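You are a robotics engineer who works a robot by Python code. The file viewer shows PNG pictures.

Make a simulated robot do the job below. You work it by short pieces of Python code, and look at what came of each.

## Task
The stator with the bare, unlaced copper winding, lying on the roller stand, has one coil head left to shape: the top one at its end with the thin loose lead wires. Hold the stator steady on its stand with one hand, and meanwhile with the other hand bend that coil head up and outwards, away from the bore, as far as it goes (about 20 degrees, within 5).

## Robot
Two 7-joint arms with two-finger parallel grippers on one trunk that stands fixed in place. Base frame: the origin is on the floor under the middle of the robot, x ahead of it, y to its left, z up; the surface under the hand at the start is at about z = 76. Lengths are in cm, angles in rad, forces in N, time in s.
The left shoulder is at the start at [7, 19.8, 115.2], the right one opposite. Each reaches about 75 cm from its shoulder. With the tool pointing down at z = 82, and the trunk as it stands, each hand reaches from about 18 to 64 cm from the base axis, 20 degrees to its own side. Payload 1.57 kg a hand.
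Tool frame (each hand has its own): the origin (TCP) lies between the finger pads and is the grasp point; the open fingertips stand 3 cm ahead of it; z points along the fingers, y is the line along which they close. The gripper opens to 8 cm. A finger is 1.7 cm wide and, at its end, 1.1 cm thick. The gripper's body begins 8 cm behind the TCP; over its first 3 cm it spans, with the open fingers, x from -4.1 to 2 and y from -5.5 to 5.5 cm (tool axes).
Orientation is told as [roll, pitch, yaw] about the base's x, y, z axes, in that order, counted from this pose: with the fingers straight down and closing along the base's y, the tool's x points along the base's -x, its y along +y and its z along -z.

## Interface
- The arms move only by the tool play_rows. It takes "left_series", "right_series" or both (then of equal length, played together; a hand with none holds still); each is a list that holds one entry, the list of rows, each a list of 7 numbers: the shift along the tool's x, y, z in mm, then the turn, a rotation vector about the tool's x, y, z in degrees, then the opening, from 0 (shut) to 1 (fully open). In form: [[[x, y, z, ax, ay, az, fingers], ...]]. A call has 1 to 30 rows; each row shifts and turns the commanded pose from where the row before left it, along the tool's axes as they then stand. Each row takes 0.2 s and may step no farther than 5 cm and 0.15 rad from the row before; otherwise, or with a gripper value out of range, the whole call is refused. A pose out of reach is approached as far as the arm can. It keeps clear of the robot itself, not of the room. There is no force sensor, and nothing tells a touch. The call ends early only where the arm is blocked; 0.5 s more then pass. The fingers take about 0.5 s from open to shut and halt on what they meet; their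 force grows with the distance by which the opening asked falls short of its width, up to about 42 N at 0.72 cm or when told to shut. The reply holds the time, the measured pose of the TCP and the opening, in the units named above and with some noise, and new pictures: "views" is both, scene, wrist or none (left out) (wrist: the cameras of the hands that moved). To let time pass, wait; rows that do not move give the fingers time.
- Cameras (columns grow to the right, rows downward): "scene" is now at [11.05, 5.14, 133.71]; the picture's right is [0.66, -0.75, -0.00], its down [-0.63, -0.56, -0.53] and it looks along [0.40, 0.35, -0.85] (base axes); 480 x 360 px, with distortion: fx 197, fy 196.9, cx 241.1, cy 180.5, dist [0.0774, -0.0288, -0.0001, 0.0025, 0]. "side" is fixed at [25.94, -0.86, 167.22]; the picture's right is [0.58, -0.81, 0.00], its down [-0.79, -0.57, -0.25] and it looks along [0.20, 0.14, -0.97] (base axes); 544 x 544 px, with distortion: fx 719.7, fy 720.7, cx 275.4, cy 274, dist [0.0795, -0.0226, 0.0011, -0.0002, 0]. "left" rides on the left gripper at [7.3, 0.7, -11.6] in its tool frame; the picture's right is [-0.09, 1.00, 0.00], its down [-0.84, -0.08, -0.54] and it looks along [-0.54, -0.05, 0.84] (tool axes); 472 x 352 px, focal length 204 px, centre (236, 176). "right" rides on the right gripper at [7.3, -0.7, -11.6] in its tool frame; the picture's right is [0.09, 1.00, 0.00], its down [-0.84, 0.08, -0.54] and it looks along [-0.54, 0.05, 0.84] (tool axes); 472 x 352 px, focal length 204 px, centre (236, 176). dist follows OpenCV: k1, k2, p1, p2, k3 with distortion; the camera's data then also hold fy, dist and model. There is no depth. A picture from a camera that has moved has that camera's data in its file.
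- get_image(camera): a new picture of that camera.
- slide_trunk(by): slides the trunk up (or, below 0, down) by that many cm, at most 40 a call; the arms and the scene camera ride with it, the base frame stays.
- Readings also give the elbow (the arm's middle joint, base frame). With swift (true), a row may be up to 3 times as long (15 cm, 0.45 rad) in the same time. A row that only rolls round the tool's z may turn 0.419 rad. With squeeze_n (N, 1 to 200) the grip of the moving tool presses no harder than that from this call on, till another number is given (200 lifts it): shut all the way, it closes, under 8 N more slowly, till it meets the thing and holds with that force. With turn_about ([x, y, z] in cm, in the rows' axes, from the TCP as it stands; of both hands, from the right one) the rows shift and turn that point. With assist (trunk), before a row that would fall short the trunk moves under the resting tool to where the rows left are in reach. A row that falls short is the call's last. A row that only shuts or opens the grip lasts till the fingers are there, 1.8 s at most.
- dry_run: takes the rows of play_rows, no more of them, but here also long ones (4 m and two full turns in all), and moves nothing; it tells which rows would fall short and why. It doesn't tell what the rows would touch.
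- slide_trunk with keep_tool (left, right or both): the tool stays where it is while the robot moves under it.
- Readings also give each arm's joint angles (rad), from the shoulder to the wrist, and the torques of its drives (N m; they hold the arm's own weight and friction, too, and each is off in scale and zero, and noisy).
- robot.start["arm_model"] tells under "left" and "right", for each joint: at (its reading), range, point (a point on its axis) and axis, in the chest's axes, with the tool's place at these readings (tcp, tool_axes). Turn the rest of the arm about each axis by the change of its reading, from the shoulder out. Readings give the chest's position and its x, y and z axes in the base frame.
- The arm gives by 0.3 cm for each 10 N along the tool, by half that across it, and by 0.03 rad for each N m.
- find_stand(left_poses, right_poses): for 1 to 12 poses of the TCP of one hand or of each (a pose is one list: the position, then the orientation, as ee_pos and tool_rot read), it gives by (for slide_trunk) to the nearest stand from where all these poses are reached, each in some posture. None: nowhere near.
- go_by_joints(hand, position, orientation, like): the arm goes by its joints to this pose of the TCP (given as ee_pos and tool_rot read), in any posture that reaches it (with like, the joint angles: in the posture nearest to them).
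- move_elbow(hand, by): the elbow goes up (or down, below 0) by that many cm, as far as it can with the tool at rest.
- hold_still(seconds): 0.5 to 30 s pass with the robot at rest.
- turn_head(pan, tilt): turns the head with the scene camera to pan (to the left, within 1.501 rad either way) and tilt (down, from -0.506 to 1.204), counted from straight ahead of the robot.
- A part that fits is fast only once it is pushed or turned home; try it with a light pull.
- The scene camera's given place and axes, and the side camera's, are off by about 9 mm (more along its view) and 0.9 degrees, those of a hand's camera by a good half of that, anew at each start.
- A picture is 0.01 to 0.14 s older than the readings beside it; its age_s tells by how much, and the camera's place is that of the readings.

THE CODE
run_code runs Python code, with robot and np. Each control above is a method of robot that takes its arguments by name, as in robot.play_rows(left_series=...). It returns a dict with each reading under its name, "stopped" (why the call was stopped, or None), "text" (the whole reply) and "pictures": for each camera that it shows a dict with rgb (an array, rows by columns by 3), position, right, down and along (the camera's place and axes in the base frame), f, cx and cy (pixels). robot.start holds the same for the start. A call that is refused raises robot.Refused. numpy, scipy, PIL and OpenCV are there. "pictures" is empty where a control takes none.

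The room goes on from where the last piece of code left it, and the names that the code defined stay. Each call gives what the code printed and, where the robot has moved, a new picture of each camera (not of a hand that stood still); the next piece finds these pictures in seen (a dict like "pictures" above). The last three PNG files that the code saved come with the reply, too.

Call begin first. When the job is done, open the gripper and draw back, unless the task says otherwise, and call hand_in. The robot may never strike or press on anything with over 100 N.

Request:
begin()

```text
The code runs in /workdir/runs/start0.
time_s: 0.0
left_ee_pos: [44.18, 31.42, 107.96]
left_tool_rot: [-0.003, 0.003, -0.001]
left_opening: 7.98
left_joint angles: [-0.417, 2.162, 0.628, 1.836, 2.121, -1.55, 0.562]
left_joint torques: [7.64, 6.0, 5.57, -3.02, -0.76, -0.02, -0.07]
left_elbow: [15.44, 39.61, 128.05]
right_ee_pos: [44.54, -6.93, 113.71]
right_tool_rot: [0.001, 0.001, -0.001]
right_opening: 8.01
right_joint angles: [1.873, 0.454, -1.34, 1.239, -1.419, 1.995, -2.29]
right_joint torques: [11.41, -0.1, 7.24, 0.46, 0.9, 0.1, -0.07]
right_elbow: [29.33, -28.24, 122.77]
trunk travel left (down, up): [-72.5, 21.5]
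chest position: [0.17, -0.06, 115.11]
chest axes: [[1.0, 0.0, -0.0027], [0.0, 1.0, -0.0007], [0.0027, 0.0007, 1.0]]
head pan, tilt: [0.724, 1.007]
at 0 s; pictures: scene, right, left, side
```

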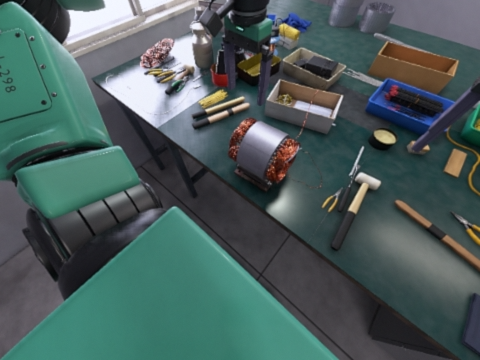

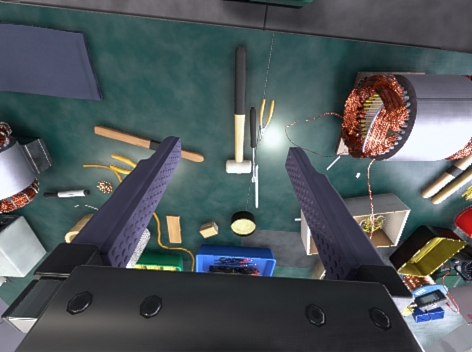

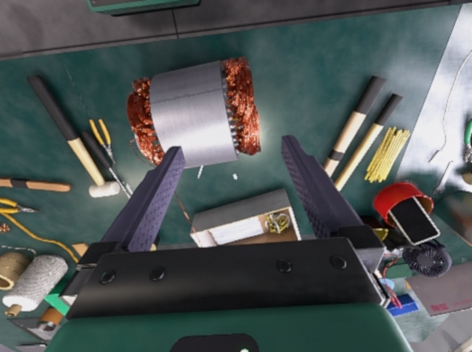

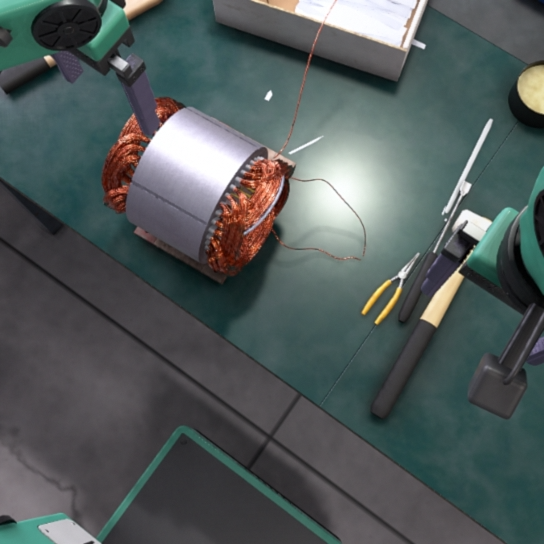

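```python
import numpy as np, cv2
from PIL import Image
s=robot.start
print(s.keys())
print(s['text'] if 'text' in s else '')
for k,p in s['pictures'].items():
    print(k,{a:(b if a!='rgb' else b.shape) for a,b in p.items()})
print(s['arm_model'])
def save(p,name,sc=2,crop=None):
    im=p['rgb'] if isinstance(p,dict) else p
    if crop: im=im[crop[1]:crop[3],crop[0]:crop[2]]
    Image.fromarray(cv2.resize(np.ascontiguousarray(im),None,fx=sc,fy=sc,interpolation=cv2.INTER_CUBIC)).save(name)
save(s['pictures']['side'],'a.png',4,(80,60,380,320))
save(s['pictures']['right'],'b.png',5,(272,40,472,220))
save(s['pictures']['left'],'c.png',5,(100,30,300,210))
```

```text
dict_keys(['stopped', 'text', 'time_s', 'left_ee_pos', 'left_tool_rot', 'left_opening', 'left_joint angles', 'left_joint torques', 'left_elbow', 'right_ee_pos', 'right_tool_rot', 'right_opening', 'right_joint angles', 'right_joint torques', 'right_elbow', 'trunk travel left (down, up)', 'chest position', 'chest axes', 'head pan, tilt', 'pictures', 'arm_model'])
time_s: 0.0
left_ee_pos: [44.18, 31.42, 107.96]
left_tool_rot: [-0.003, 0.003, -0.001]
left_opening: 7.98
left_joint angles: [-0.417, 2.162, 0.628, 1.836, 2.121, -1.55, 0.562]
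left_joint torques: [7.64, 6.0, 5.57, -3.02, -0.76, -0.02, -0.07]
left_elbow: [15.44, 39.61, 128.05]
right_ee_pos: [44.54, -6.93, 113.71]
right_tool_rot: [0.001, 0.001, -0.001]
right_opening: 8.01
right_joint angles: [1.873, 0.454, -1.34, 1.239, -1.419, 1.995, -2.29]
right_joint torques: [11.41, -0.1, 7.24, 0.46, 0.9, 0.1, -0.07]
right_elbow: [29.33, -28.24, 122.77]
trunk travel left (down, up): [-72.5, 21.5]
chest position: [0.17, -0.06, 115.11]
chest axes: [[1.0, 0.0, -0.0027], [0.0, 1.0, -0.0007], [0.0027, 0.0007, 1.0]]
head pan, tilt: [0.724, 1.007]
scene {'position': array([ 11.05,   5.14, 133.71]), 'right': array([ 0.6629, -0.7487, -0.0012]), 'down': array([-0.6341, -0.5607, -0.5325]), 'along': array([ 0.398 ,  0.3538, -0.8464]), 'f': 197.0, 'cx': 241.1, 'cy': 180.5, 'fy': 196.9, 'dist': array([ 0.0774, -0.0288, -0.0001,  0.0025,  0.    ]), 'model': 'radial', 'age_s': 0.044, 'rgb': (360, 480, 3)}
right {'position': array([ 37.07,  -7.43, 125.29]), 'right': array([-9.090e-02,  9.959e-01,  6.000e-04]), 'down': array([0.8366, 0.076 , 0.5424]), 'along': array([ 0.5402,  0.0498, -0.8401]), 'f': 204.0, 'cx': 236.0, 'cy': 176.0, 'age_s': 0.035, 'rgb': (352, 472, 3)}
left {'position': array([ 36.66,  32.06, 119.44]), 'right': array([ 0.0917,  0.9958, -0.001 ]), 'down': array([ 0.8378, -0.0766,  0.5407]), 'along': array([ 0.5383, -0.0504, -0.8412]), 'f': 204.0, 'cx': 236.0, 'cy': 176.0, 'age_s': 0.031, 'rgb': (352, 472, 3)}
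side {'position': array([ 25.94,  -0.86, 167.22]), 'right': array([ 0.5834, -0.8122,  0.    ]), 'down': array([-0.7872, -0.5654, -0.2461]), 'along': array([ 0.1999,  0.1436, -0.9692]), 'f': 719.7, 'cx': 275.4, 'cy': 274.0, 'fy': 720.7, 'dist': array([ 0.0795, -0.0226,  0.0011, -0.0002,  0.    ]), 'model': 'radial', 'age_s': 0.049, 'rgb': (544, 544, 3)}
{'left': {'at': [-0.41748, 2.16229, 0.62849, 1.83539, 2.1204, -1.55003, 0.56269], 'range': [[-1.15192, 2.96706], [-0.40143, 2.56563], [-2.56563, 2.56563], [0.03491, 2.51327], [-2.86234, 2.86234], [-2.00713, 2.00713], [-3.00197, 3.00197]], 'point': [[6.69, 13.27, 0.06], [6.69, 19.75, 0.06], [8.37, 25.97, 3.89], [14.91, 39.57, 13.16], [23.91, 36.69, 14.46], [43.37, 31.2, 14.14], [43.4, 31.2, 8.64]], 'axis': [[0.0, -1.0, -0.0007], [0.9152, 0.0003, -0.403], [-0.2247, -0.8297, -0.511], [0.2675, 0.4517, -0.8511], [-0.8456, 0.5335, 0.0174], [-0.5336, -0.8457, -0.0029], [-0.0044, -0.0006, 1.0]], 'slides': [False, False, False, False, False, False, False], 'tcp': [43.46, 31.21, -6.86], 'tool_axes': [[-1.0, 0.0002, -0.0044], [0.0002, 1.0, 0.0006], [0.0044, 0.0006, -1.0]]}, 'right': {'at': [1.87187, 0.45344, -1.33989, 1.23866, -1.41825, 1.99491, -2.2904], 'range': [[-1.15192, 2.96706], [-0.40143, 2.56563], [-2.56563, 2.56563], [0.03491, 2.51327], [-2.86234, 2.86234], [-2.00713, 2.00713], [-3.00197, 3.00197]], 'point': [[6.69, -13.44, 0.04], [6.69, -19.92, 0.03], [13.12, -23.21, 2.05], [29.06, -28.44, 7.71], [36.48, -24.14, 11.89], [43.79, -7.08, 19.93], [43.82, -7.08, 14.43]], 'axis': [[0.0, -1.0, -0.0007], [0.2992, 0.0007, -0.9542], [0.8578, -0.4382, 0.2686], [-0.3869, -0.2064, 0.8987], [0.5996, 0.6842, 0.4152], [-0.7512, 0.66, -0.0027], [0.0048, 0.0013, -1.0]], 'slides': [False, False, False, False, False, False, False], 'tcp': [43.89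, -7.06, -1.07], 'tool_axes': [[-1.0, 0.0013, -0.0048], [0.0013, 1.0, 0.0013], [0.0048, 0.0013, -1.0]]}}
at 0 s; pictures: a.png, b.png, c.png
```

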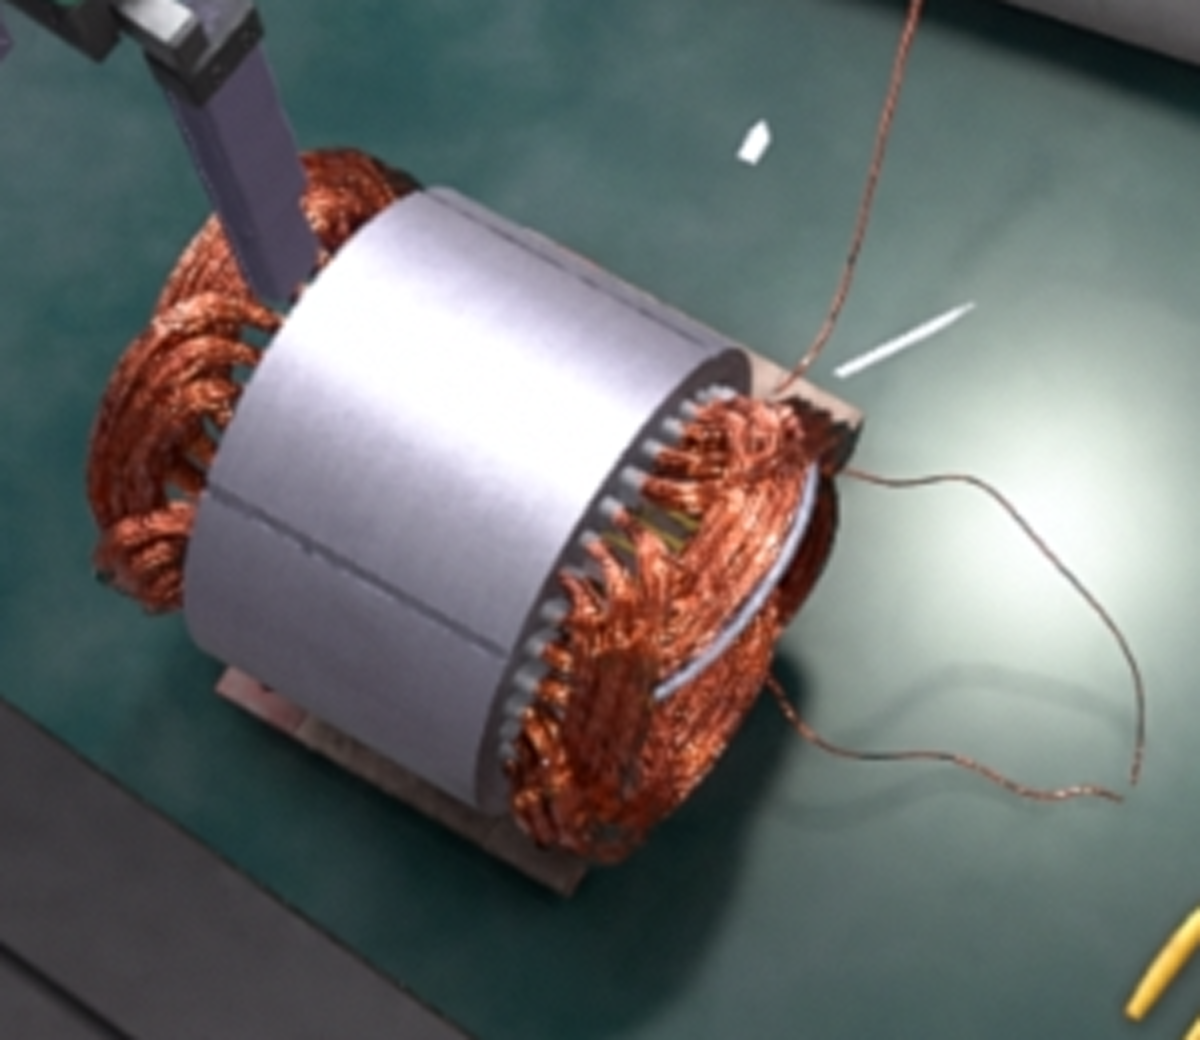

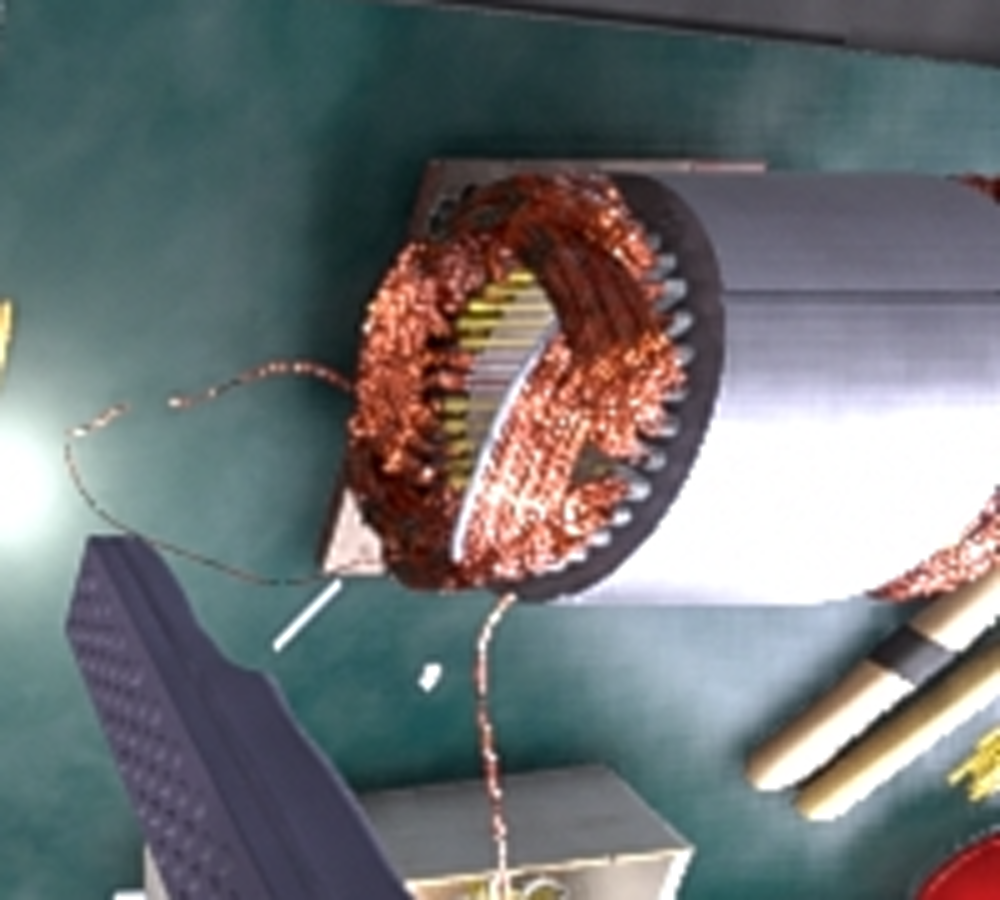

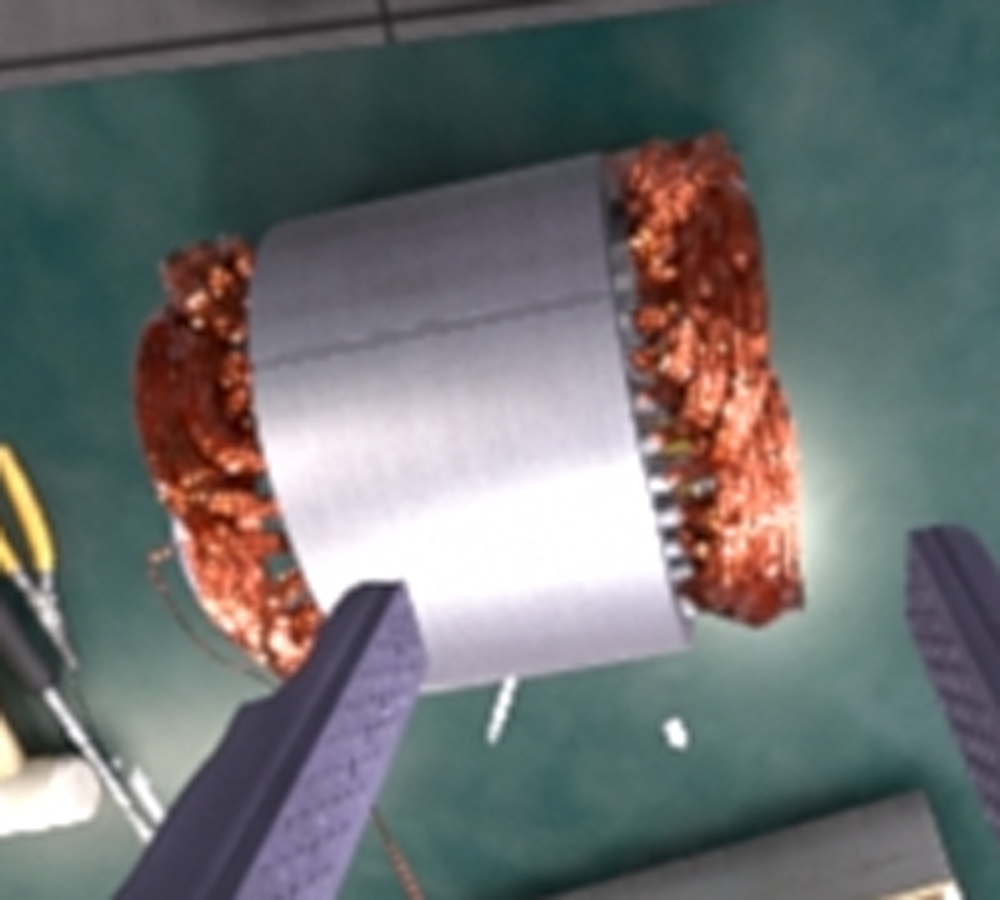

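```python
from scipy.spatial.transform import Rotation as Rot
R0=np.diag([-1.,1,-1])
def rpy2R(r): return Rot.from_euler('xyz',r).as_matrix()@R0
def R2rpy(R): return Rot.from_matrix(R@R0.T).as_euler('xyz')
def K(p): return np.array([[p['f'],0,p['cx']],[0,p.get('fy',p['f']),p['cy']],[0,0,1.]])
def Rc(p): return np.array([p['right'],p['down'],p['along']])
def ray(p,uv):
    d=np.asarray(p.get('dist',np.zeros(5)),float)
    n=cv2.undistortPoints(np.array([[uv]],float),K(p),d)[0,0]
    v=Rc(p).T@np.array([n[0],n[1],1]); return np.array(p['position']),v/np.linalg.norm(v)
def proj(p,X):
    X=np.atleast_2d(np.array(X,float)); Xc=(X-p['position'])@Rc(p).T
    d=np.asarray(p.get('dist',np.zeros(5)),float)
    return cv2.projectPoints(Xc,np.zeros(3),np.zeros(3),K(p),d)[0][:,0]
def onz(p,uv,z):
    o,v=ray(p,uv); return o+v*(z-o[2])/v[2]
def tri(obs):
    A=np.zeros((3,3));b=np.zeros(3)
    rs=[ray(p,uv) for p,uv in obs]
    for o,v in rs:
        M=np.eye(3)-np.outer(v,v);A+=M;b+=M@o
    X=np.linalg.solve(A,b)
    return X,[round(float(np.linalg.norm(np.cross(X-o,v))),2) for o,v in rs]
P0=s['pictures']
np.set_printoptions(precision=2,suppress=True)
S=lambda x,y:(80+x/4,60+y/4)
Rr=lambda x,y:(272+x/5,40+y/5)
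L=lambda x,y:(100+x/5,30+y/5)
print('white chip',tri([(P0['side'],S(755,143)),(P0['right'],Rr(430,677)),(P0['left'],L(677,733))]))
print('stick end',tri([(P0['side'],S(972,305)),(P0['right'],Rr(277,648)),(P0['left'],L(492,742))]))
print('groove lead end',tri([(P0['side'],S(505,660)),(P0['right'],Rr(722,297)),(P0['left'],L(255,367))]))
print('groove far end',tri([(P0['side'],S(210,490)),(P0['left'],L(610,293))]))
print('sleeve near end',tri([(P0['side'],S(657,695)),(P0['right'],Rr(557,325))]))
print('sleeve far end',tri([(P0['side'],S(815,465)),(P0['right'],Rr(458,560))]))
print('stand corner',tri([(P0['side'],S(570,893)),(P0['right'],Rr(430,160))]))
print('stand corner',tri([(P0['side'],S(220,685)),(P0['right'],Rr(765,163))]))
print('stand corner',tri([(P0['side'],S(863,415)),(P0['right'],Rr(322,572))]))
```

```text
white chip (array([64.5 , 28.93, 76.88]), [0.89, 0.63, 0.55])
stick end (array([63.84, 19.63, 76.9 ]), [1.11, 0.74, 0.44])
groove lead end (array([41.67, 20.28, 92.49]), [0.75, 0.49, 0.42])
groove far end (array([41.12, 29.77, 90.73]), [0.17, 0.17])
sleeve near end (array([42.7 , 15.28, 93.86]), [0.03, 0.03])
sleeve far end (array([50.48, 15.67, 93.85]), [0.02, 0.02])
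stand corner (array([39.21, 16.62, 80.88]), [0.23, 0.23])
stand corner (array([38.13, 29.35, 81.3 ]), [0.21, 0.21])
stand corner (array([56.56, 18.  , 82.39]), [0.03, 0.03])
at 0 s; pictures: none, as the robot has not moved
```

```python
last=s
cmd={h:[np.array(s[h+'_ee_pos'],float),rpy2R(s[h+'_tool_rot']),1.0] for h in('left','right')}
def pose(h,r=None):
    r=r or last; return np.array(r[h+'_ee_pos'],float),rpy2R(r[h+'_tool_rot'])
def mkrows(h,pos,R,op,n):
    p0,Ra,o0=cmd[h]; rows=[]
    rv=Rot.from_matrix(Ra.T@R).as_rotvec()
    pc,Rcur=p0.copy(),Ra.copy()
    for i in range(1,n+1):
        pi=p0+(pos-p0)*i/n; Ri=Ra@Rot.from_rotvec(rv*i/n).as_matrix()
        rows.append([*map(float,Rcur.T@(pi-pc)*10),*map(float,np.degrees(rv/n)),float(op)])
        pc,Rcur=pi,Ri
    return rows
def nrows(h,pos,R,st,sa):
    p0,Ra,_=cmd[h]
    return max(1,int(np.ceil(max(np.linalg.norm(pos-p0)/st,Rot.from_matrix(Ra.T@R).magnitude()/sa))))
shots=[]
def rec(r):
    global last
    last=r
    for k,p in r['pictures'].items():
        if k in('left','right'):
            p['ee']=pose(k,r); p['hand']=k; shots.append(p)
def rep(r=None):
    r=r or last
    for h in('left','right'):
        p,R=pose(h,r)
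        print(h,p,np.array(r[h+'_tool_rot']).round(3).tolist(),'op',r[h+'_opening'],'err',p-cmd[h][0],np.degrees(Rot.from_matrix(R@cmd[h][1].T).as_rotvec()),'tq',r[h+'_joint torques'])
    if r.get('stopped'): print('STOPPED',r['stopped'])
def go(T,st=3,sa=0.1,views='wrist',dry=False,**kw):
    # T: {hand:(pos,R,opening)}
    T={h:(cmd[h][0] if a is None else np.array(a,float),cmd[h][1] if b is None else b,cmd[h][2] if c is None else c) for h,(a,b,c) in T.items()}
    n=max(nrows(h,T[h][0],T[h][1],st,sa) for h in T)
    assert n<=30,n
    args={h+'_series':[mkrows(h,*T[h],n)] for h in T}
    if dry:
        r=robot.dry_run(**args); print(r['text']); return r
    r=robot.play_rows(views=views,**args,**kw)
    for h in T: cmd[h]=[T[h][0].copy(),T[h][1].copy(),T[h][2]]
    rec(r)
    if r['stopped']: print('STOPPED',r['stopped'],r['text'])
    return r
rec(s)
go({'right':([46,0,104],rpy2R([0.7,0,0]),1)},dry=True)
go({'right':([46,2,97],rpy2R([1.57,0,0]),1)},dry=True)
r=go({'right':([44.5,2,110],rpy2R([0.35,0,0]),1)});rep()
r=go({'right':([46,3,104],rpy2R([0.7,0,0]),1)});rep();print(r['text'])
```

```text
every row is in reach
right hand would fall short: row 16 (row 16: joint 7 at its end (1 is at the shoulder); short by 0.7 cm and 0.07 rad; another posture of the arm reaches the last pose; with assist the robot looks for a place from which the rows are in reach)
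left [ 44.    31.36 107.98] [-0.003, 0.003, -0.001] op 7.98 err [-0.18 -0.06  0.02] [0. 0. 0.] tq [7.57, 6.21, 5.64, -2.93, -0.76, -0.02, -0.07]
right [ 44.45   2.07 110.04] [0.351, 0.001, -0.001] op 8.01 err [-0.05  0.07  0.04] [ 0.06  0.06 -0.06] tq [11.87, 0.42, 7.96, 0.98, 1.0, -0.09, -0.04]
left [ 44.02  31.3  107.99] [-0.003, 0.003, -0.001] op 7.98 err [-0.16 -0.12  0.03] [0. 0. 0.] tq [7.7, 6.11, 5.5, -2.88, -0.77, -0.02, -0.06]
right [ 45.8    3.02 104.13] [0.698, -0.002, -0.003] op 8.01 err [-0.2   0.02  0.13] [-0.11 -0.11 -0.17] tq [11.67, 0.6, 8.17, 2.03, 1.06, -0.27, 0.03]
time_s: 3.4
left_ee_pos: [44.02, 31.3, 107.99]
left_tool_rot: [-0.003, 0.003, -0.001]
left_opening: 7.98
left_joint angles: [-0.417, 2.164, 0.63, 1.831, 2.124, -1.553, 0.56]
left_joint torques: [7.7, 6.11, 5.5, -2.88, -0.77, -0.02, -0.06]
left_elbow: [15.15, 39.41, 127.93]
right_ee_pos: [45.8, 3.02, 104.13]
right_tool_rot: [0.698, -0.002, -0.003]
right_opening: 8.01
right_joint angles: [1.384, 0.623, -1.222, 1.492, -1.274, 1.274, -2.337]
right_joint torques: [11.67, 0.6, 8.17, 2.03, 1.06, -0.27, 0.03]
right_elbow: [28.36, -32.41, 111.95]
right joints allow a turn about the tool's z of: [5.934, -0.698]
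trunk travel left (down, up): [-72.5, 21.5]
chest position: [0.4, -0.0, 115.02]
chest axes: [[1.0, 0.0, -0.0027], [0.0, 1.0, -0.0006], [0.0027, 0.0006, 1.0]]
head pan, tilt: [0.724, 1.007]
at 3 s; pictures: scene, right, side
```

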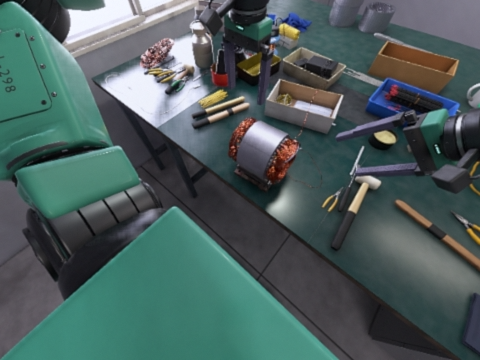

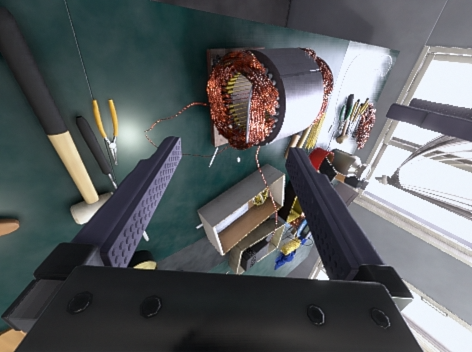

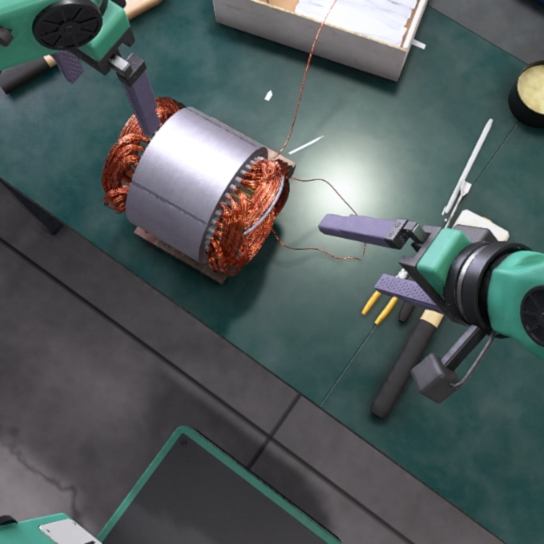

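```python
Rz=lambda a:Rot.from_rotvec([0,0,a]).as_matrix()
def RX(a):return Rot.from_rotvec([a,0,0]).as_matrix()
def RY(a):return Rot.from_rotvec([0,a,0]).as_matrix()
Rtop=lambda roll,yaw=0: Rz(yaw)@rpy2R([roll,0,0])@Rz(np.pi/2)
r=go({'right':([46,3,104],rpy2R([0.7,0,0])@Rz(0.8),1)});
r=go({'right':([46,5,100],Rtop(1.0),1)});rep()
save(r['pictures']['right'],'a.png',2)
go({'right':([46,7,96],Rtop(1.6),1)},dry=True)
r=go({'right':([46,7,96],Rtop(1.6),1)});rep()
save(r['pictures']['right'],'b.png',3)
```

```text
left [ 44.03  31.3  107.99] [-0.003, 0.003, -0.001] op 7.98 err [-0.15 -0.12  0.03] [0. 0. 0.] tq [7.47, 6.25, 5.6, -3.03, -0.78, -0.02, -0.08]
right [ 45.75   4.93 100.14] [0.005, 0.998, -1.565] op 8.01 err [-0.25 -0.07  0.14] [-0.11 -0.16  0.09] tq [11.07, 0.28, 8.64, 3.27, 1.15, -0.18, -0.16]
every row is in reach
left [ 44.02  31.3  107.99] [-0.003, 0.003, -0.001] op 7.98 err [-0.16 -0.12  0.03] [0. 0. 0.] tq [7.45, 6.09, 5.57, -3.04, -0.77, -0.03, -0.08]
right [45.66  6.94 96.05] [-3.051, 1.544, 1.66] op 8.01 err [-0.34 -0.06  0.05] [-0.14  0.14 -0.08] tq [9.38, 0.36, 6.07, 5.43, 0.57, 0.22, -0.03]
at 10 s; pictures: scene, right, side, a.png, b.png
```

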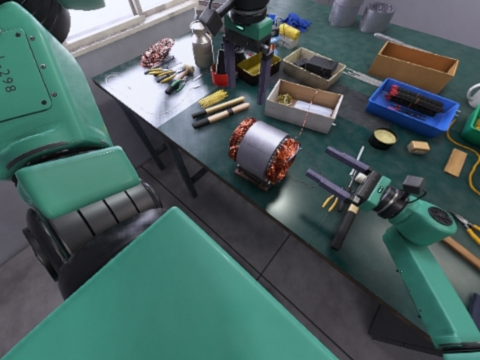

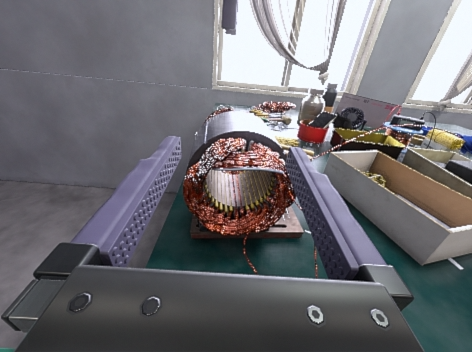

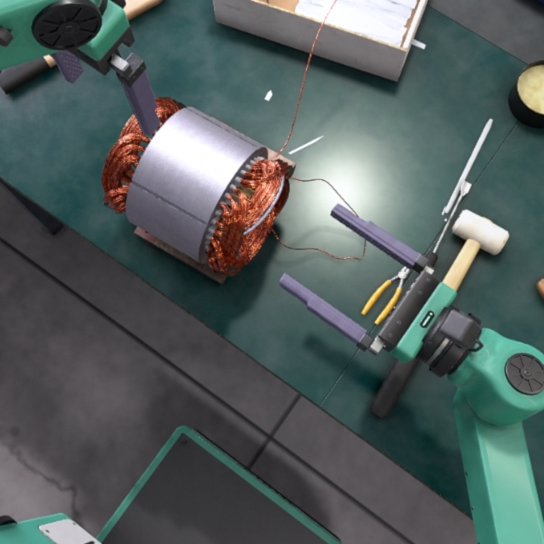

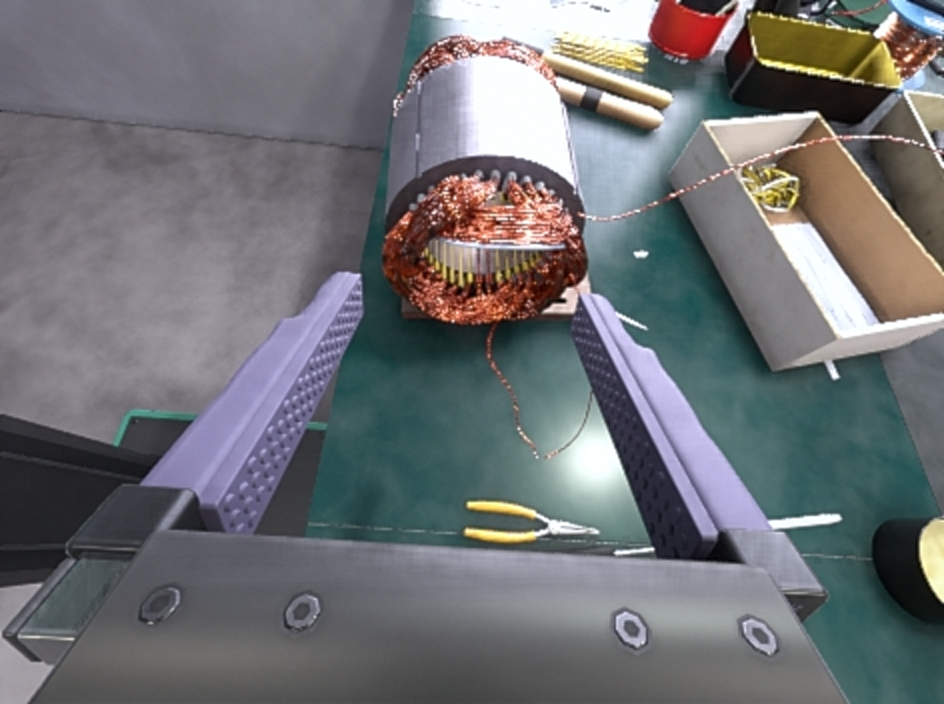

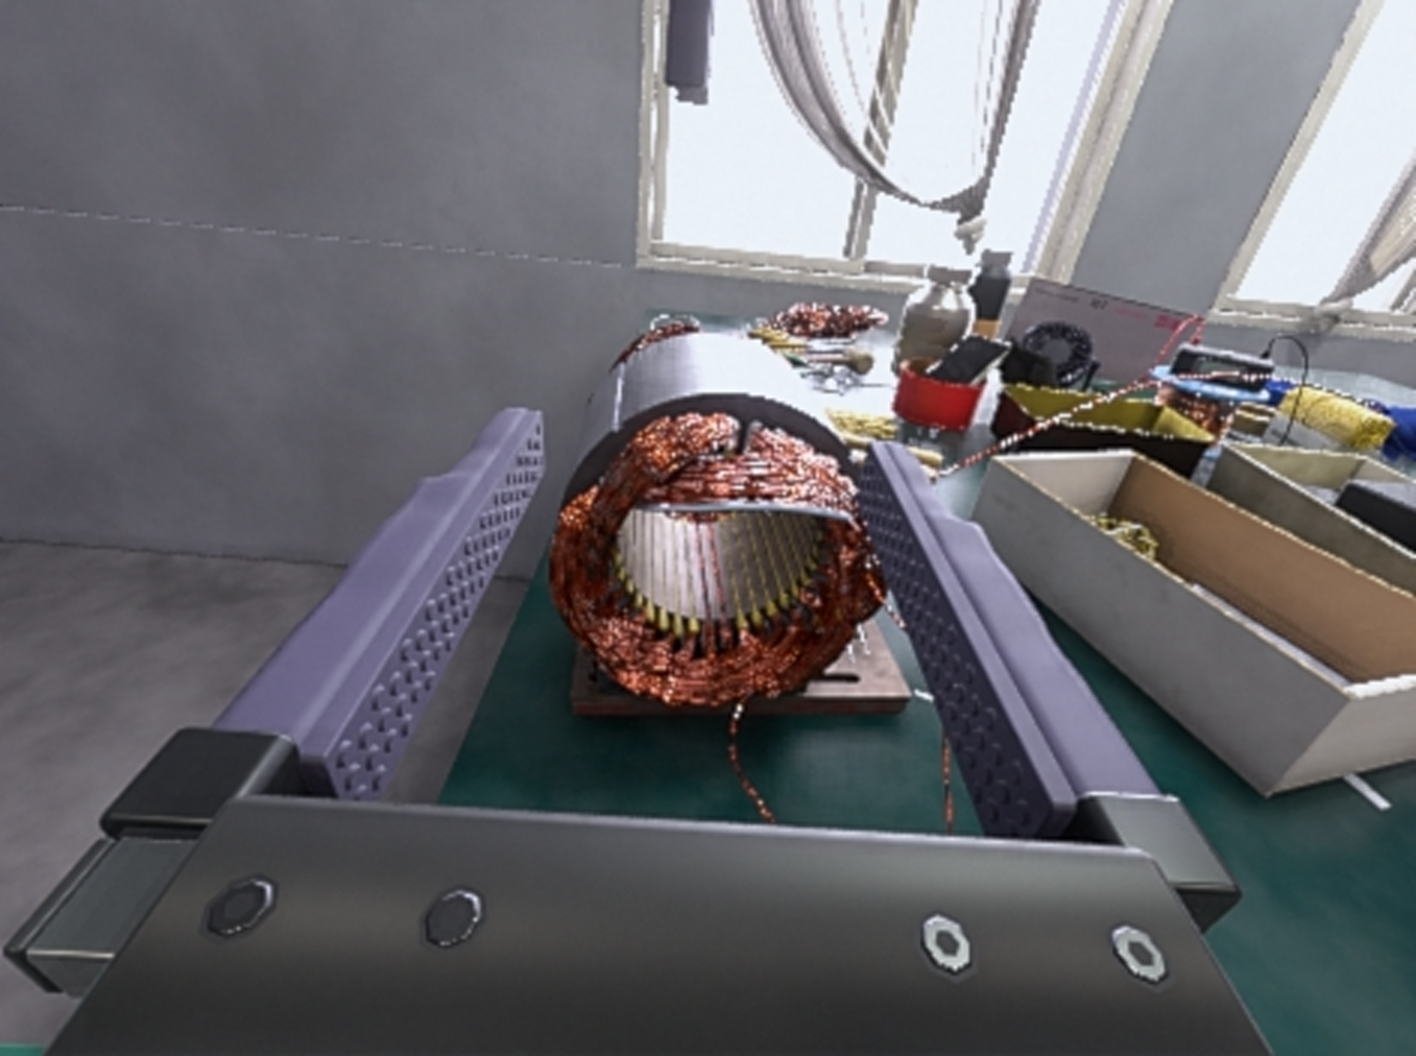

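```python
r=go({'right':([46,4,93],Rtop(1.85),1),'left':([44,27,108],rpy2R([0,0,0]),1)});
save(r['pictures']['right'],'a.png',6,(150,100,330,280))
r=go({'right':([42,5,95],Rtop(1.7,-0.3),1),'left':([46,22,105],rpy2R([0,-0.2,0]),1)});
save(r['pictures']['left'],'b.png',3)
r=go({'right':([50,5,96],Rtop(1.6,0.3),1),'left':([43,20,103],rpy2R([0,-0.35,0]),1)});rep()
save(r['pictures']['left'],'c.png',3)
```

```text
left [ 42.86  19.73 103.04] [0.003, -0.355, 0.005] op 7.98 err [-0.14 -0.27  0.04] [ 0.16 -0.29  0.35] tq [5.51, 3.89, 4.81, -3.54, -0.83, 0.11, -0.12]
right [49.52  4.94 95.98] [3.063, 1.542, 1.796] op 8.01 err [-0.48 -0.06 -0.02] [ 0.01 -0.13  0.22] tq [11.86, -0.4, 5.14, 3.99, 0.84, 0.29, -0.05]
at 15 s; pictures: scene, right, left, side, a.png, b.png, c.png
```

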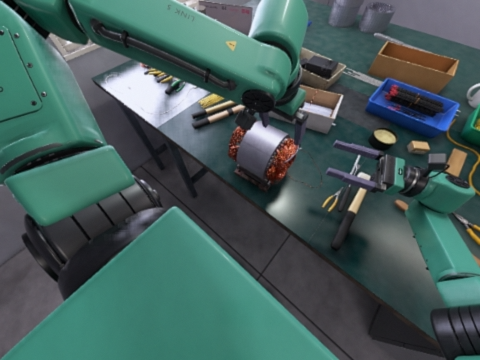

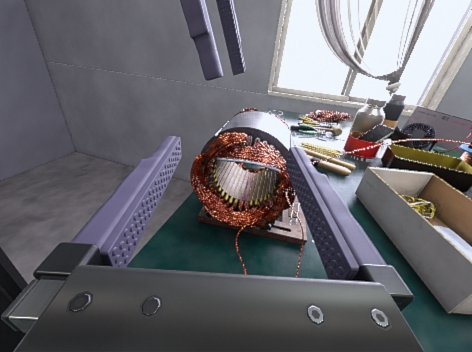

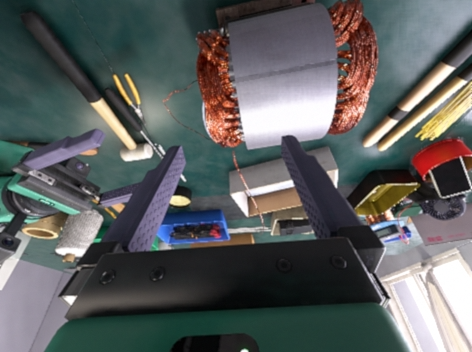

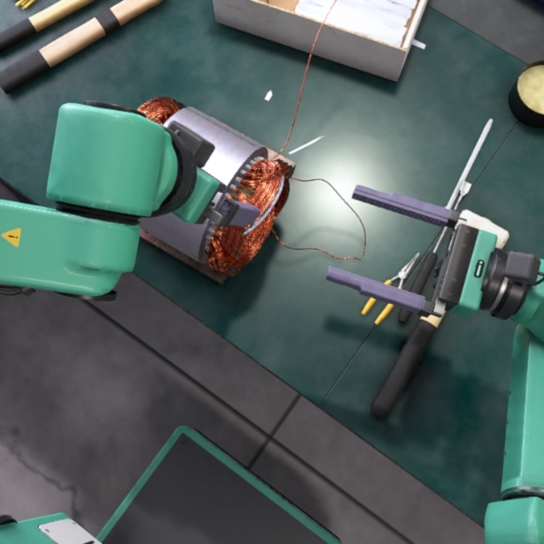

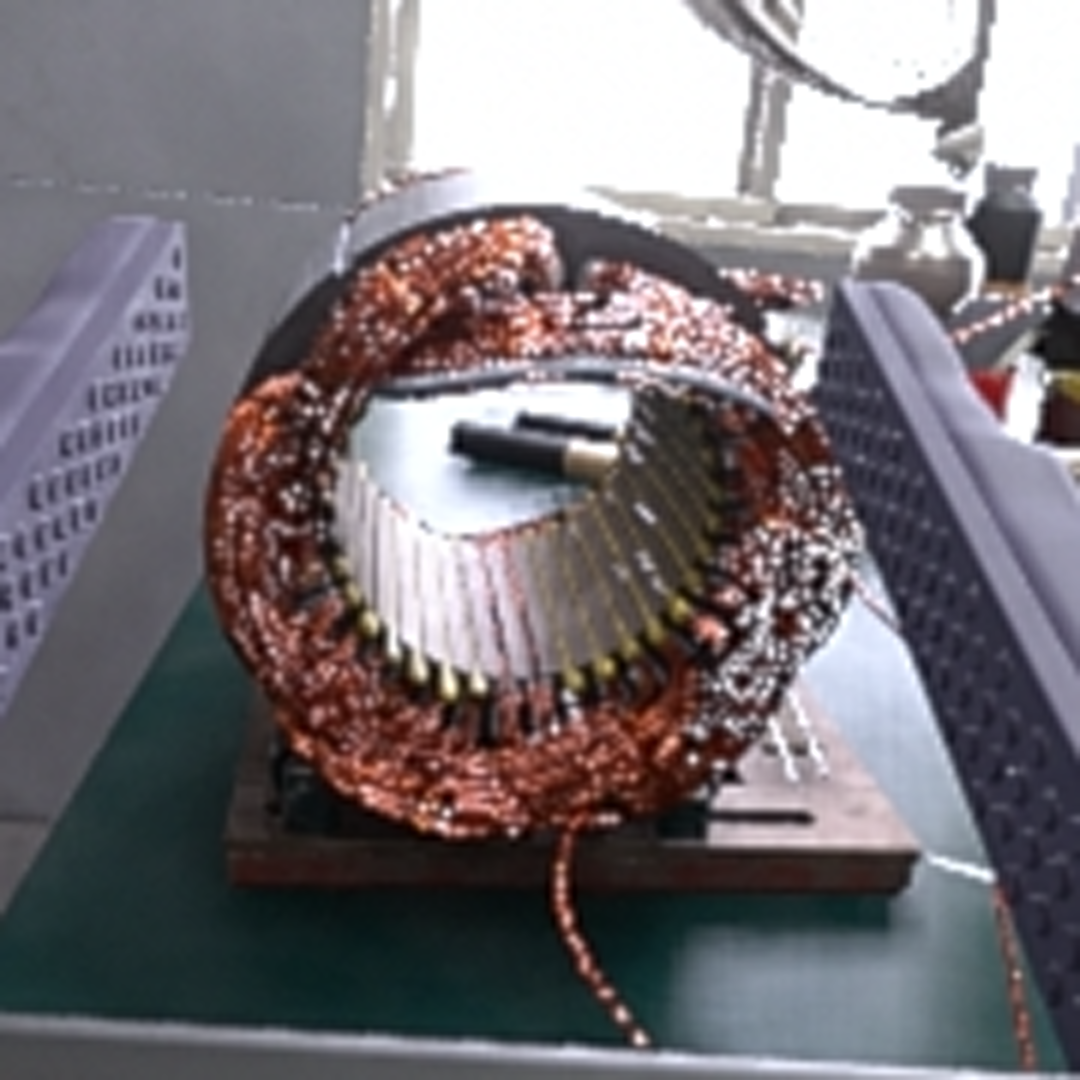

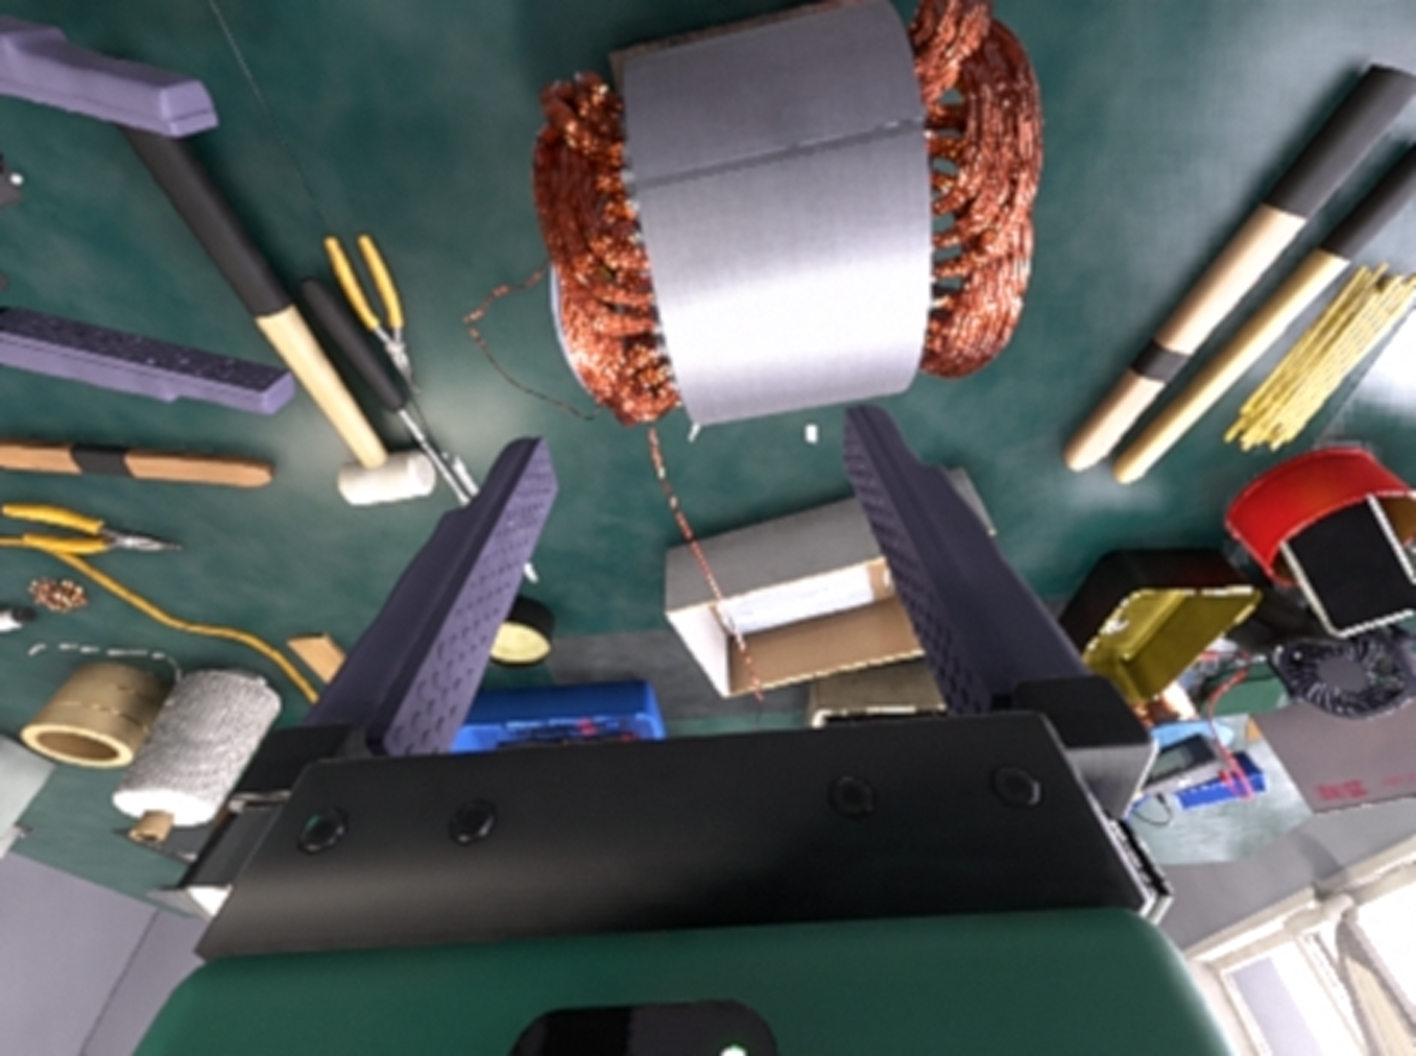

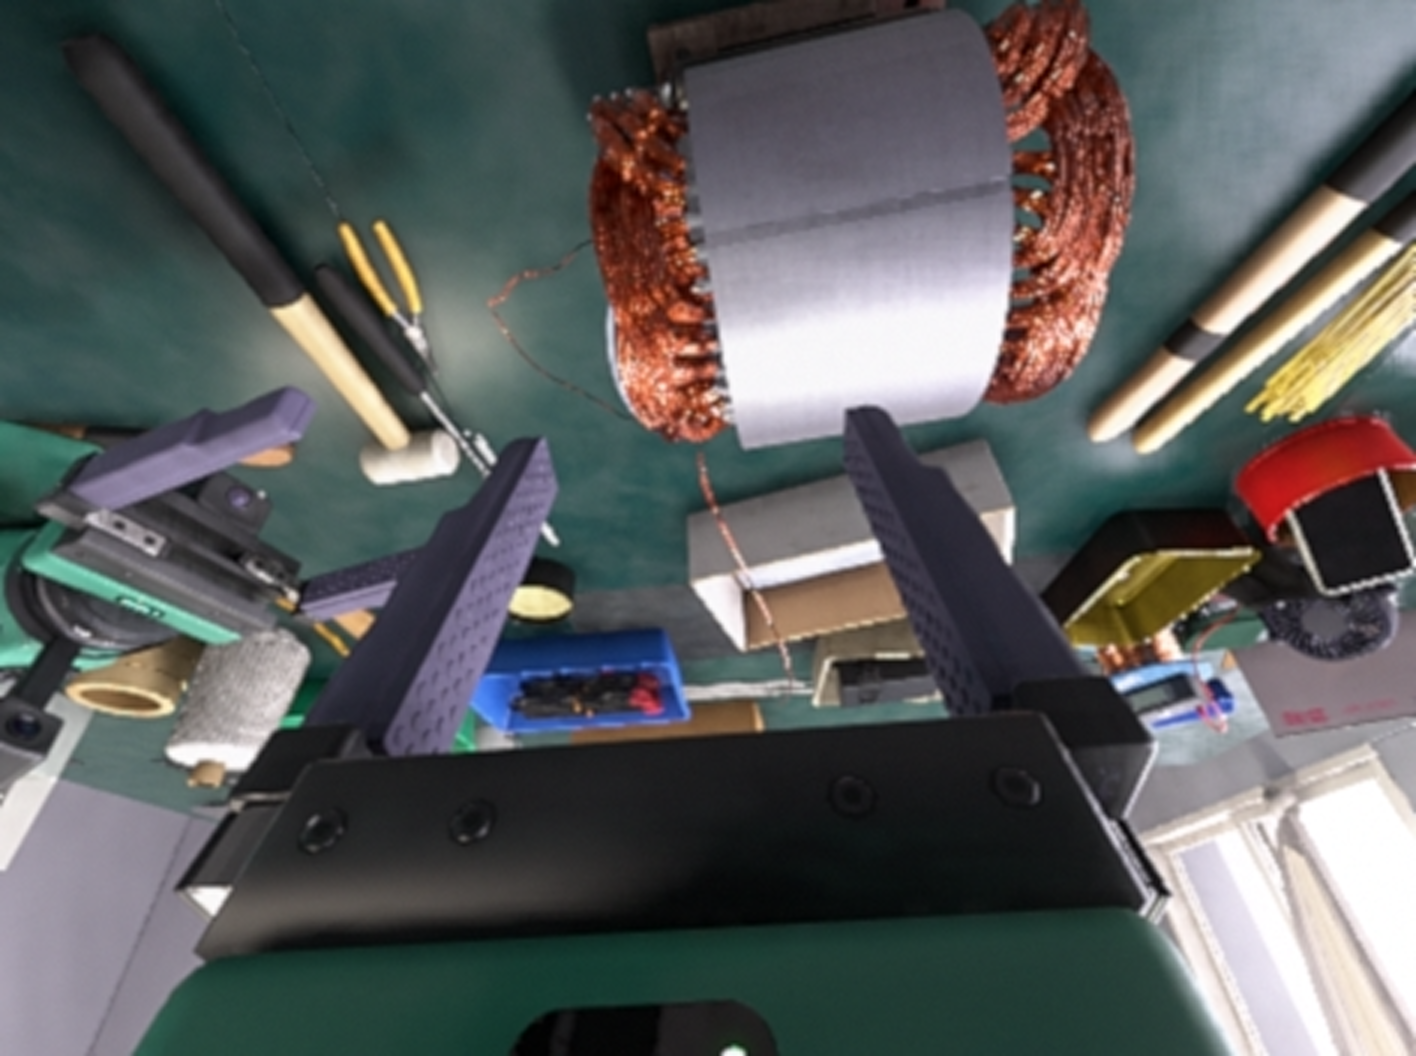

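```python
from scipy.optimize import least_squares
from scipy.sparse import lil_matrix
print(len(shots),[p['hand'] for p in shots])
side0=P0['side']; side0['hand']='side'
def handmask(h):
    m=np.full((352,472),255,np.uint8)
    cv2.fillPoly(m,[np.array([[0,352],[0,300],[35,240],[75,238],[135,155],[165,130],[190,135],[190,160],[140,255],[315,255],[278,160],[278,130],[305,135],[335,165],[385,225],[420,290],[472,352]],np.int32)],0)
    cv2.fillPoly(m,[np.array([[100,245],[380,225],[380,300],[100,300]],np.int32)],0)
    return m
sift=cv2.SIFT_create(contrastThreshold=0.02)
def feats(p):
    g=cv2.cvtColor(p['rgb'],cv2.COLOR_RGB2GRAY); g=cv2.resize(g,None,fx=2,fy=2,interpolation=cv2.INTER_CUBIC)
    m=cv2.resize(handmask(p['hand']),None,fx=2,fy=2,interpolation=cv2.INTER_NEAREST) if p['hand']!='side' else None
    kp,d=sift.detectAndCompute(g,m)
    d=np.sqrt(d/(d.sum(1,keepdims=True)+1e-9))
    uv=(np.array([k.pt for k in kp])+0.5)/2-0.5
    return uv,d
V=shots+[side0]
for p in V:
    if 'kp' not in p: p['kp'],p['de']=feats(p)
def normpts(p,uv): return cv2.undistortPoints(np.asarray(uv,float).reshape(-1,1,2),K(p),np.asarray(p.get('dist',np.zeros(5)),float))[:,0]
def dirs(p,uv):
    n=normpts(p,uv); v=np.c_[n,np.ones(len(n))]@Rc(p); return v/np.linalg.norm(v,axis=1,keepdims=True)
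bf=cv2.BFMatcher()
M=[]
for i in range(len(V)):
    for j in range(i+1,len(V)):
        a,b=V[i],V[j]
        mm=bf.knnMatch(a['de'],b['de'],k=2)
        g=np.array([(m.queryIdx,m.trainIdx) for m,n in mm if m.distance<0.75*n.distance])
        if len(g)<4: continue
        va,vb=dirs(a,a['kp'][g[:,0]]),dirs(b,b['kp'][g[:,1]])
        t=b['position']-a['position']; t=t/np.linalg.norm(t)
        n=np.cross(t,va); n/=np.linalg.norm(n,axis=1,keepdims=True)
        e=np.abs((n*vb).sum(1))
        ok=e<0.05
        M.append((i,j,g[ok]))
        if ok.sum()>8: print(i,j,len(g),ok.sum(),end=' | ')
```

```text
13 ['right', 'left', 'right', 'right', 'right', 'right', 'right', 'right', 'left', 'right', 'left', 'right', 'left']
0 1 34 14 | 0 2 71 56 | 0 3 46 38 | 0 4 60 51 | 0 5 33 20 | 0 8 25 15 | 0 10 22 9 | 0 12 23 13 | 0 13 20 13 | 1 2 26 21 | 1 4 22 16 | 1 8 195 188 | 1 10 80 74 | 1 12 42 32 | 2 3 53 44 | 2 4 77 67 | 2 5 45 34 | 2 8 28 18 | 2 10 24 16 | 2 12 22 13 | 2 13 33 17 | 3 4 50 38 | 3 5 53 39 | 3 6 44 36 | 3 7 27 12 | 3 9 45 33 | 3 10 21 9 | 3 11 32 24 | 4 5 41 32 | 4 6 24 10 | 4 8 25 9 | 4 10 29 9 | 4 12 28 15 | 4 13 34 22 | 5 6 17 11 | 5 9 18 9 | 6 7 104 88 | 6 9 104 84 | 6 11 119 103 | 7 9 84 70 | 7 11 48 36 | 8 10 106 100 | 8 12 50 41 | 9 11 54 34 | 9 13 26 13 | 10 12 100 96 |
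at 15 s; pictures: none, as the robot has not moved
```

```python
def build_tracks(M):
    par={}
    def f(x):
        while par.setdefault(x,x)!=x: x=par[x]
        return x
    for i,j,g in M:
        for a,b in g: par[f((i,a))]=f((j,b))
    T={}
    for x in list(par): T.setdefault(f(x),[]).append(x)
    return [t for t in T.values() if len(t)>=2 and len({i for i,_ in t})==len(t)]
tr=build_tracks(M)
obs=[];X0=[]
for t in tr:
    X,e=tri([(V[i],V[i]['kp'][k]) for i,k in t])
    dep=[(X-V[i]['position'])@V[i]['along'] for i,k in t]
    if min(dep)<10 or max(dep)>200 or max(np.array(e)/np.array(dep))>0.04: continue
    for i,k in t: obs.append((i,len(X0),*normpts(V[i],V[i]['kp'][k])[0]))
    X0.append(X)
obs=np.array(obs);X0=np.array(X0);print(len(X0),len(obs))
hid={'right':0,'left':1,'side':2}
def corr(p,c,d=np.zeros(6)):
    # c: mount corr in camera axes
    R=Rc(p); pos=p['position']+R.T@(c[:3]+d[:3]); Rn=Rot.from_rotvec(c[3:]+d[3:]).as_matrix()@R
    return pos,Rn
nv=len(V)
def BA(obs,X0,x0=None):
    ci=obs[:,0].astype(int);pi=obs[:,1].astype(int)
    fs=np.array([p['f'] for p in V])
    def res(x):
        c=x[:18].reshape(3,6);d=x[18:18+6*nv].reshape(nv,6);X=x[18+6*nv:].reshape(-1,3)
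        PR=[corr(p,c[hid[p['hand']]],d[i]) for i,p in enumerate(V)]
        Pp=np.array([a for a,b in PR]);RR=np.array([b for a,b in PR])
        Y=np.einsum('nij,nj->ni',RR[ci],X[pi]-Pp[ci])
        e=(Y[:,:2]/Y[:,2:]-obs[:,2:])*fs[ci][:,None]/0.5
        n=np.linalg.norm(e,axis=1,keepdims=True); e=e*np.sqrt(np.log1p(n**2/2)*2)/(n+1e-9)
        pr=c/np.array([[.35]*3+[.006]*3]*2+[[.7]*3+[.012]*3])
        return np.r_[e.ravel(),pr.ravel(),(d/np.array([.05]*3+[.002]*3)).ravel()]
    n=18+6*nv+X0.size
    Sp=lil_matrix((2*len(obs)+18+6*nv,n),dtype=int)
    for k in range(len(obs)):
        h=hid[V[ci[k]]['hand']]
        for cols in (range(6*h,6*h+6),range(18+6*ci[k],24+6*ci[k]),range(18+6*nv+3*pi[k],21+6*nv+3*pi[k])):
            Sp[2*k,list(cols)]=1;Sp[2*k+1,list(cols)]=1
    for k in range(18+6*nv): Sp[2*len(obs)+k,k]=1
    if x0 is None: x0=np.r_[np.zeros(18+6*nv),X0.ravel()]
    o=least_squares(res,x0,jac_sparsity=Sp,x_scale='jac',max_nfev=80)
    return o
import time;t0=time.time()
o=BA(obs,X0);print(time.time()-t0,o.cost,o.status)
C=o.x[:18].reshape(3,6);print(C[:,:3],np.degrees(C[:,3:]))
D=o.x[18:18+6*nv].reshape(nv,6);print(np.c_[D[:,:3],np.degrees(D[:,3:])])
e=np.linalg.norm(o.fun[:2*len(obs)].reshape(-1,2),axis=1)*.5;print(np.percentile(e,[50,75,90]))
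```

```text
937 2218
5.988579511642456 1246.8761020630627 0
[[ 0.3   0.12  0.54]
 [ 0.34  0.74 -0.79]
 [-0.08 -0.03  1.37]] [[ 0.03  0.41  0.1 ]
 [ 0.12 -0.11 -0.5 ]
 [-0.68  0.38 -0.05]]
[[ 0.01  0.03 -0.04  0.02  0.02 -0.02]
 [ 0.01 -0.   -0.04  0.06  0.04 -0.06]
 [-0.01 -0.05  0.   -0.08 -0.   -0.06]
 [ 0.01  0.02 -0.01  0.02 -0.01 -0.03]
 [-0.02  0.02  0.05  0.1  -0.03  0.03]
 [ 0.03 -0.02  0.03 -0.01 -0.01 -0.02]
 [-0.03  0.    0.01 -0.01  0.02  0.02]
 [ 0.01 -0.07 -0.04  0.01  0.06  0.04]
 [ 0.01 -0.02  0.06  0.02  0.01 -0.  ]
 [-0.01  0.01 -0.01  0.08 -0.03 -0.  ]
 [ 0.01  0.01 -0.07 -0.07  0.    0.01]
 [-0.    0.06  0.01 -0.11  0.01  0.05]
 [-0.03  0.03  0.03  0.01 -0.06 -0.01]
 [-0.   -0.    0.01 -0.02  0.01 -0.  ]]
[0.2  0.4  0.98]
at 15 s; pictures: none, as the robot has not moved
```

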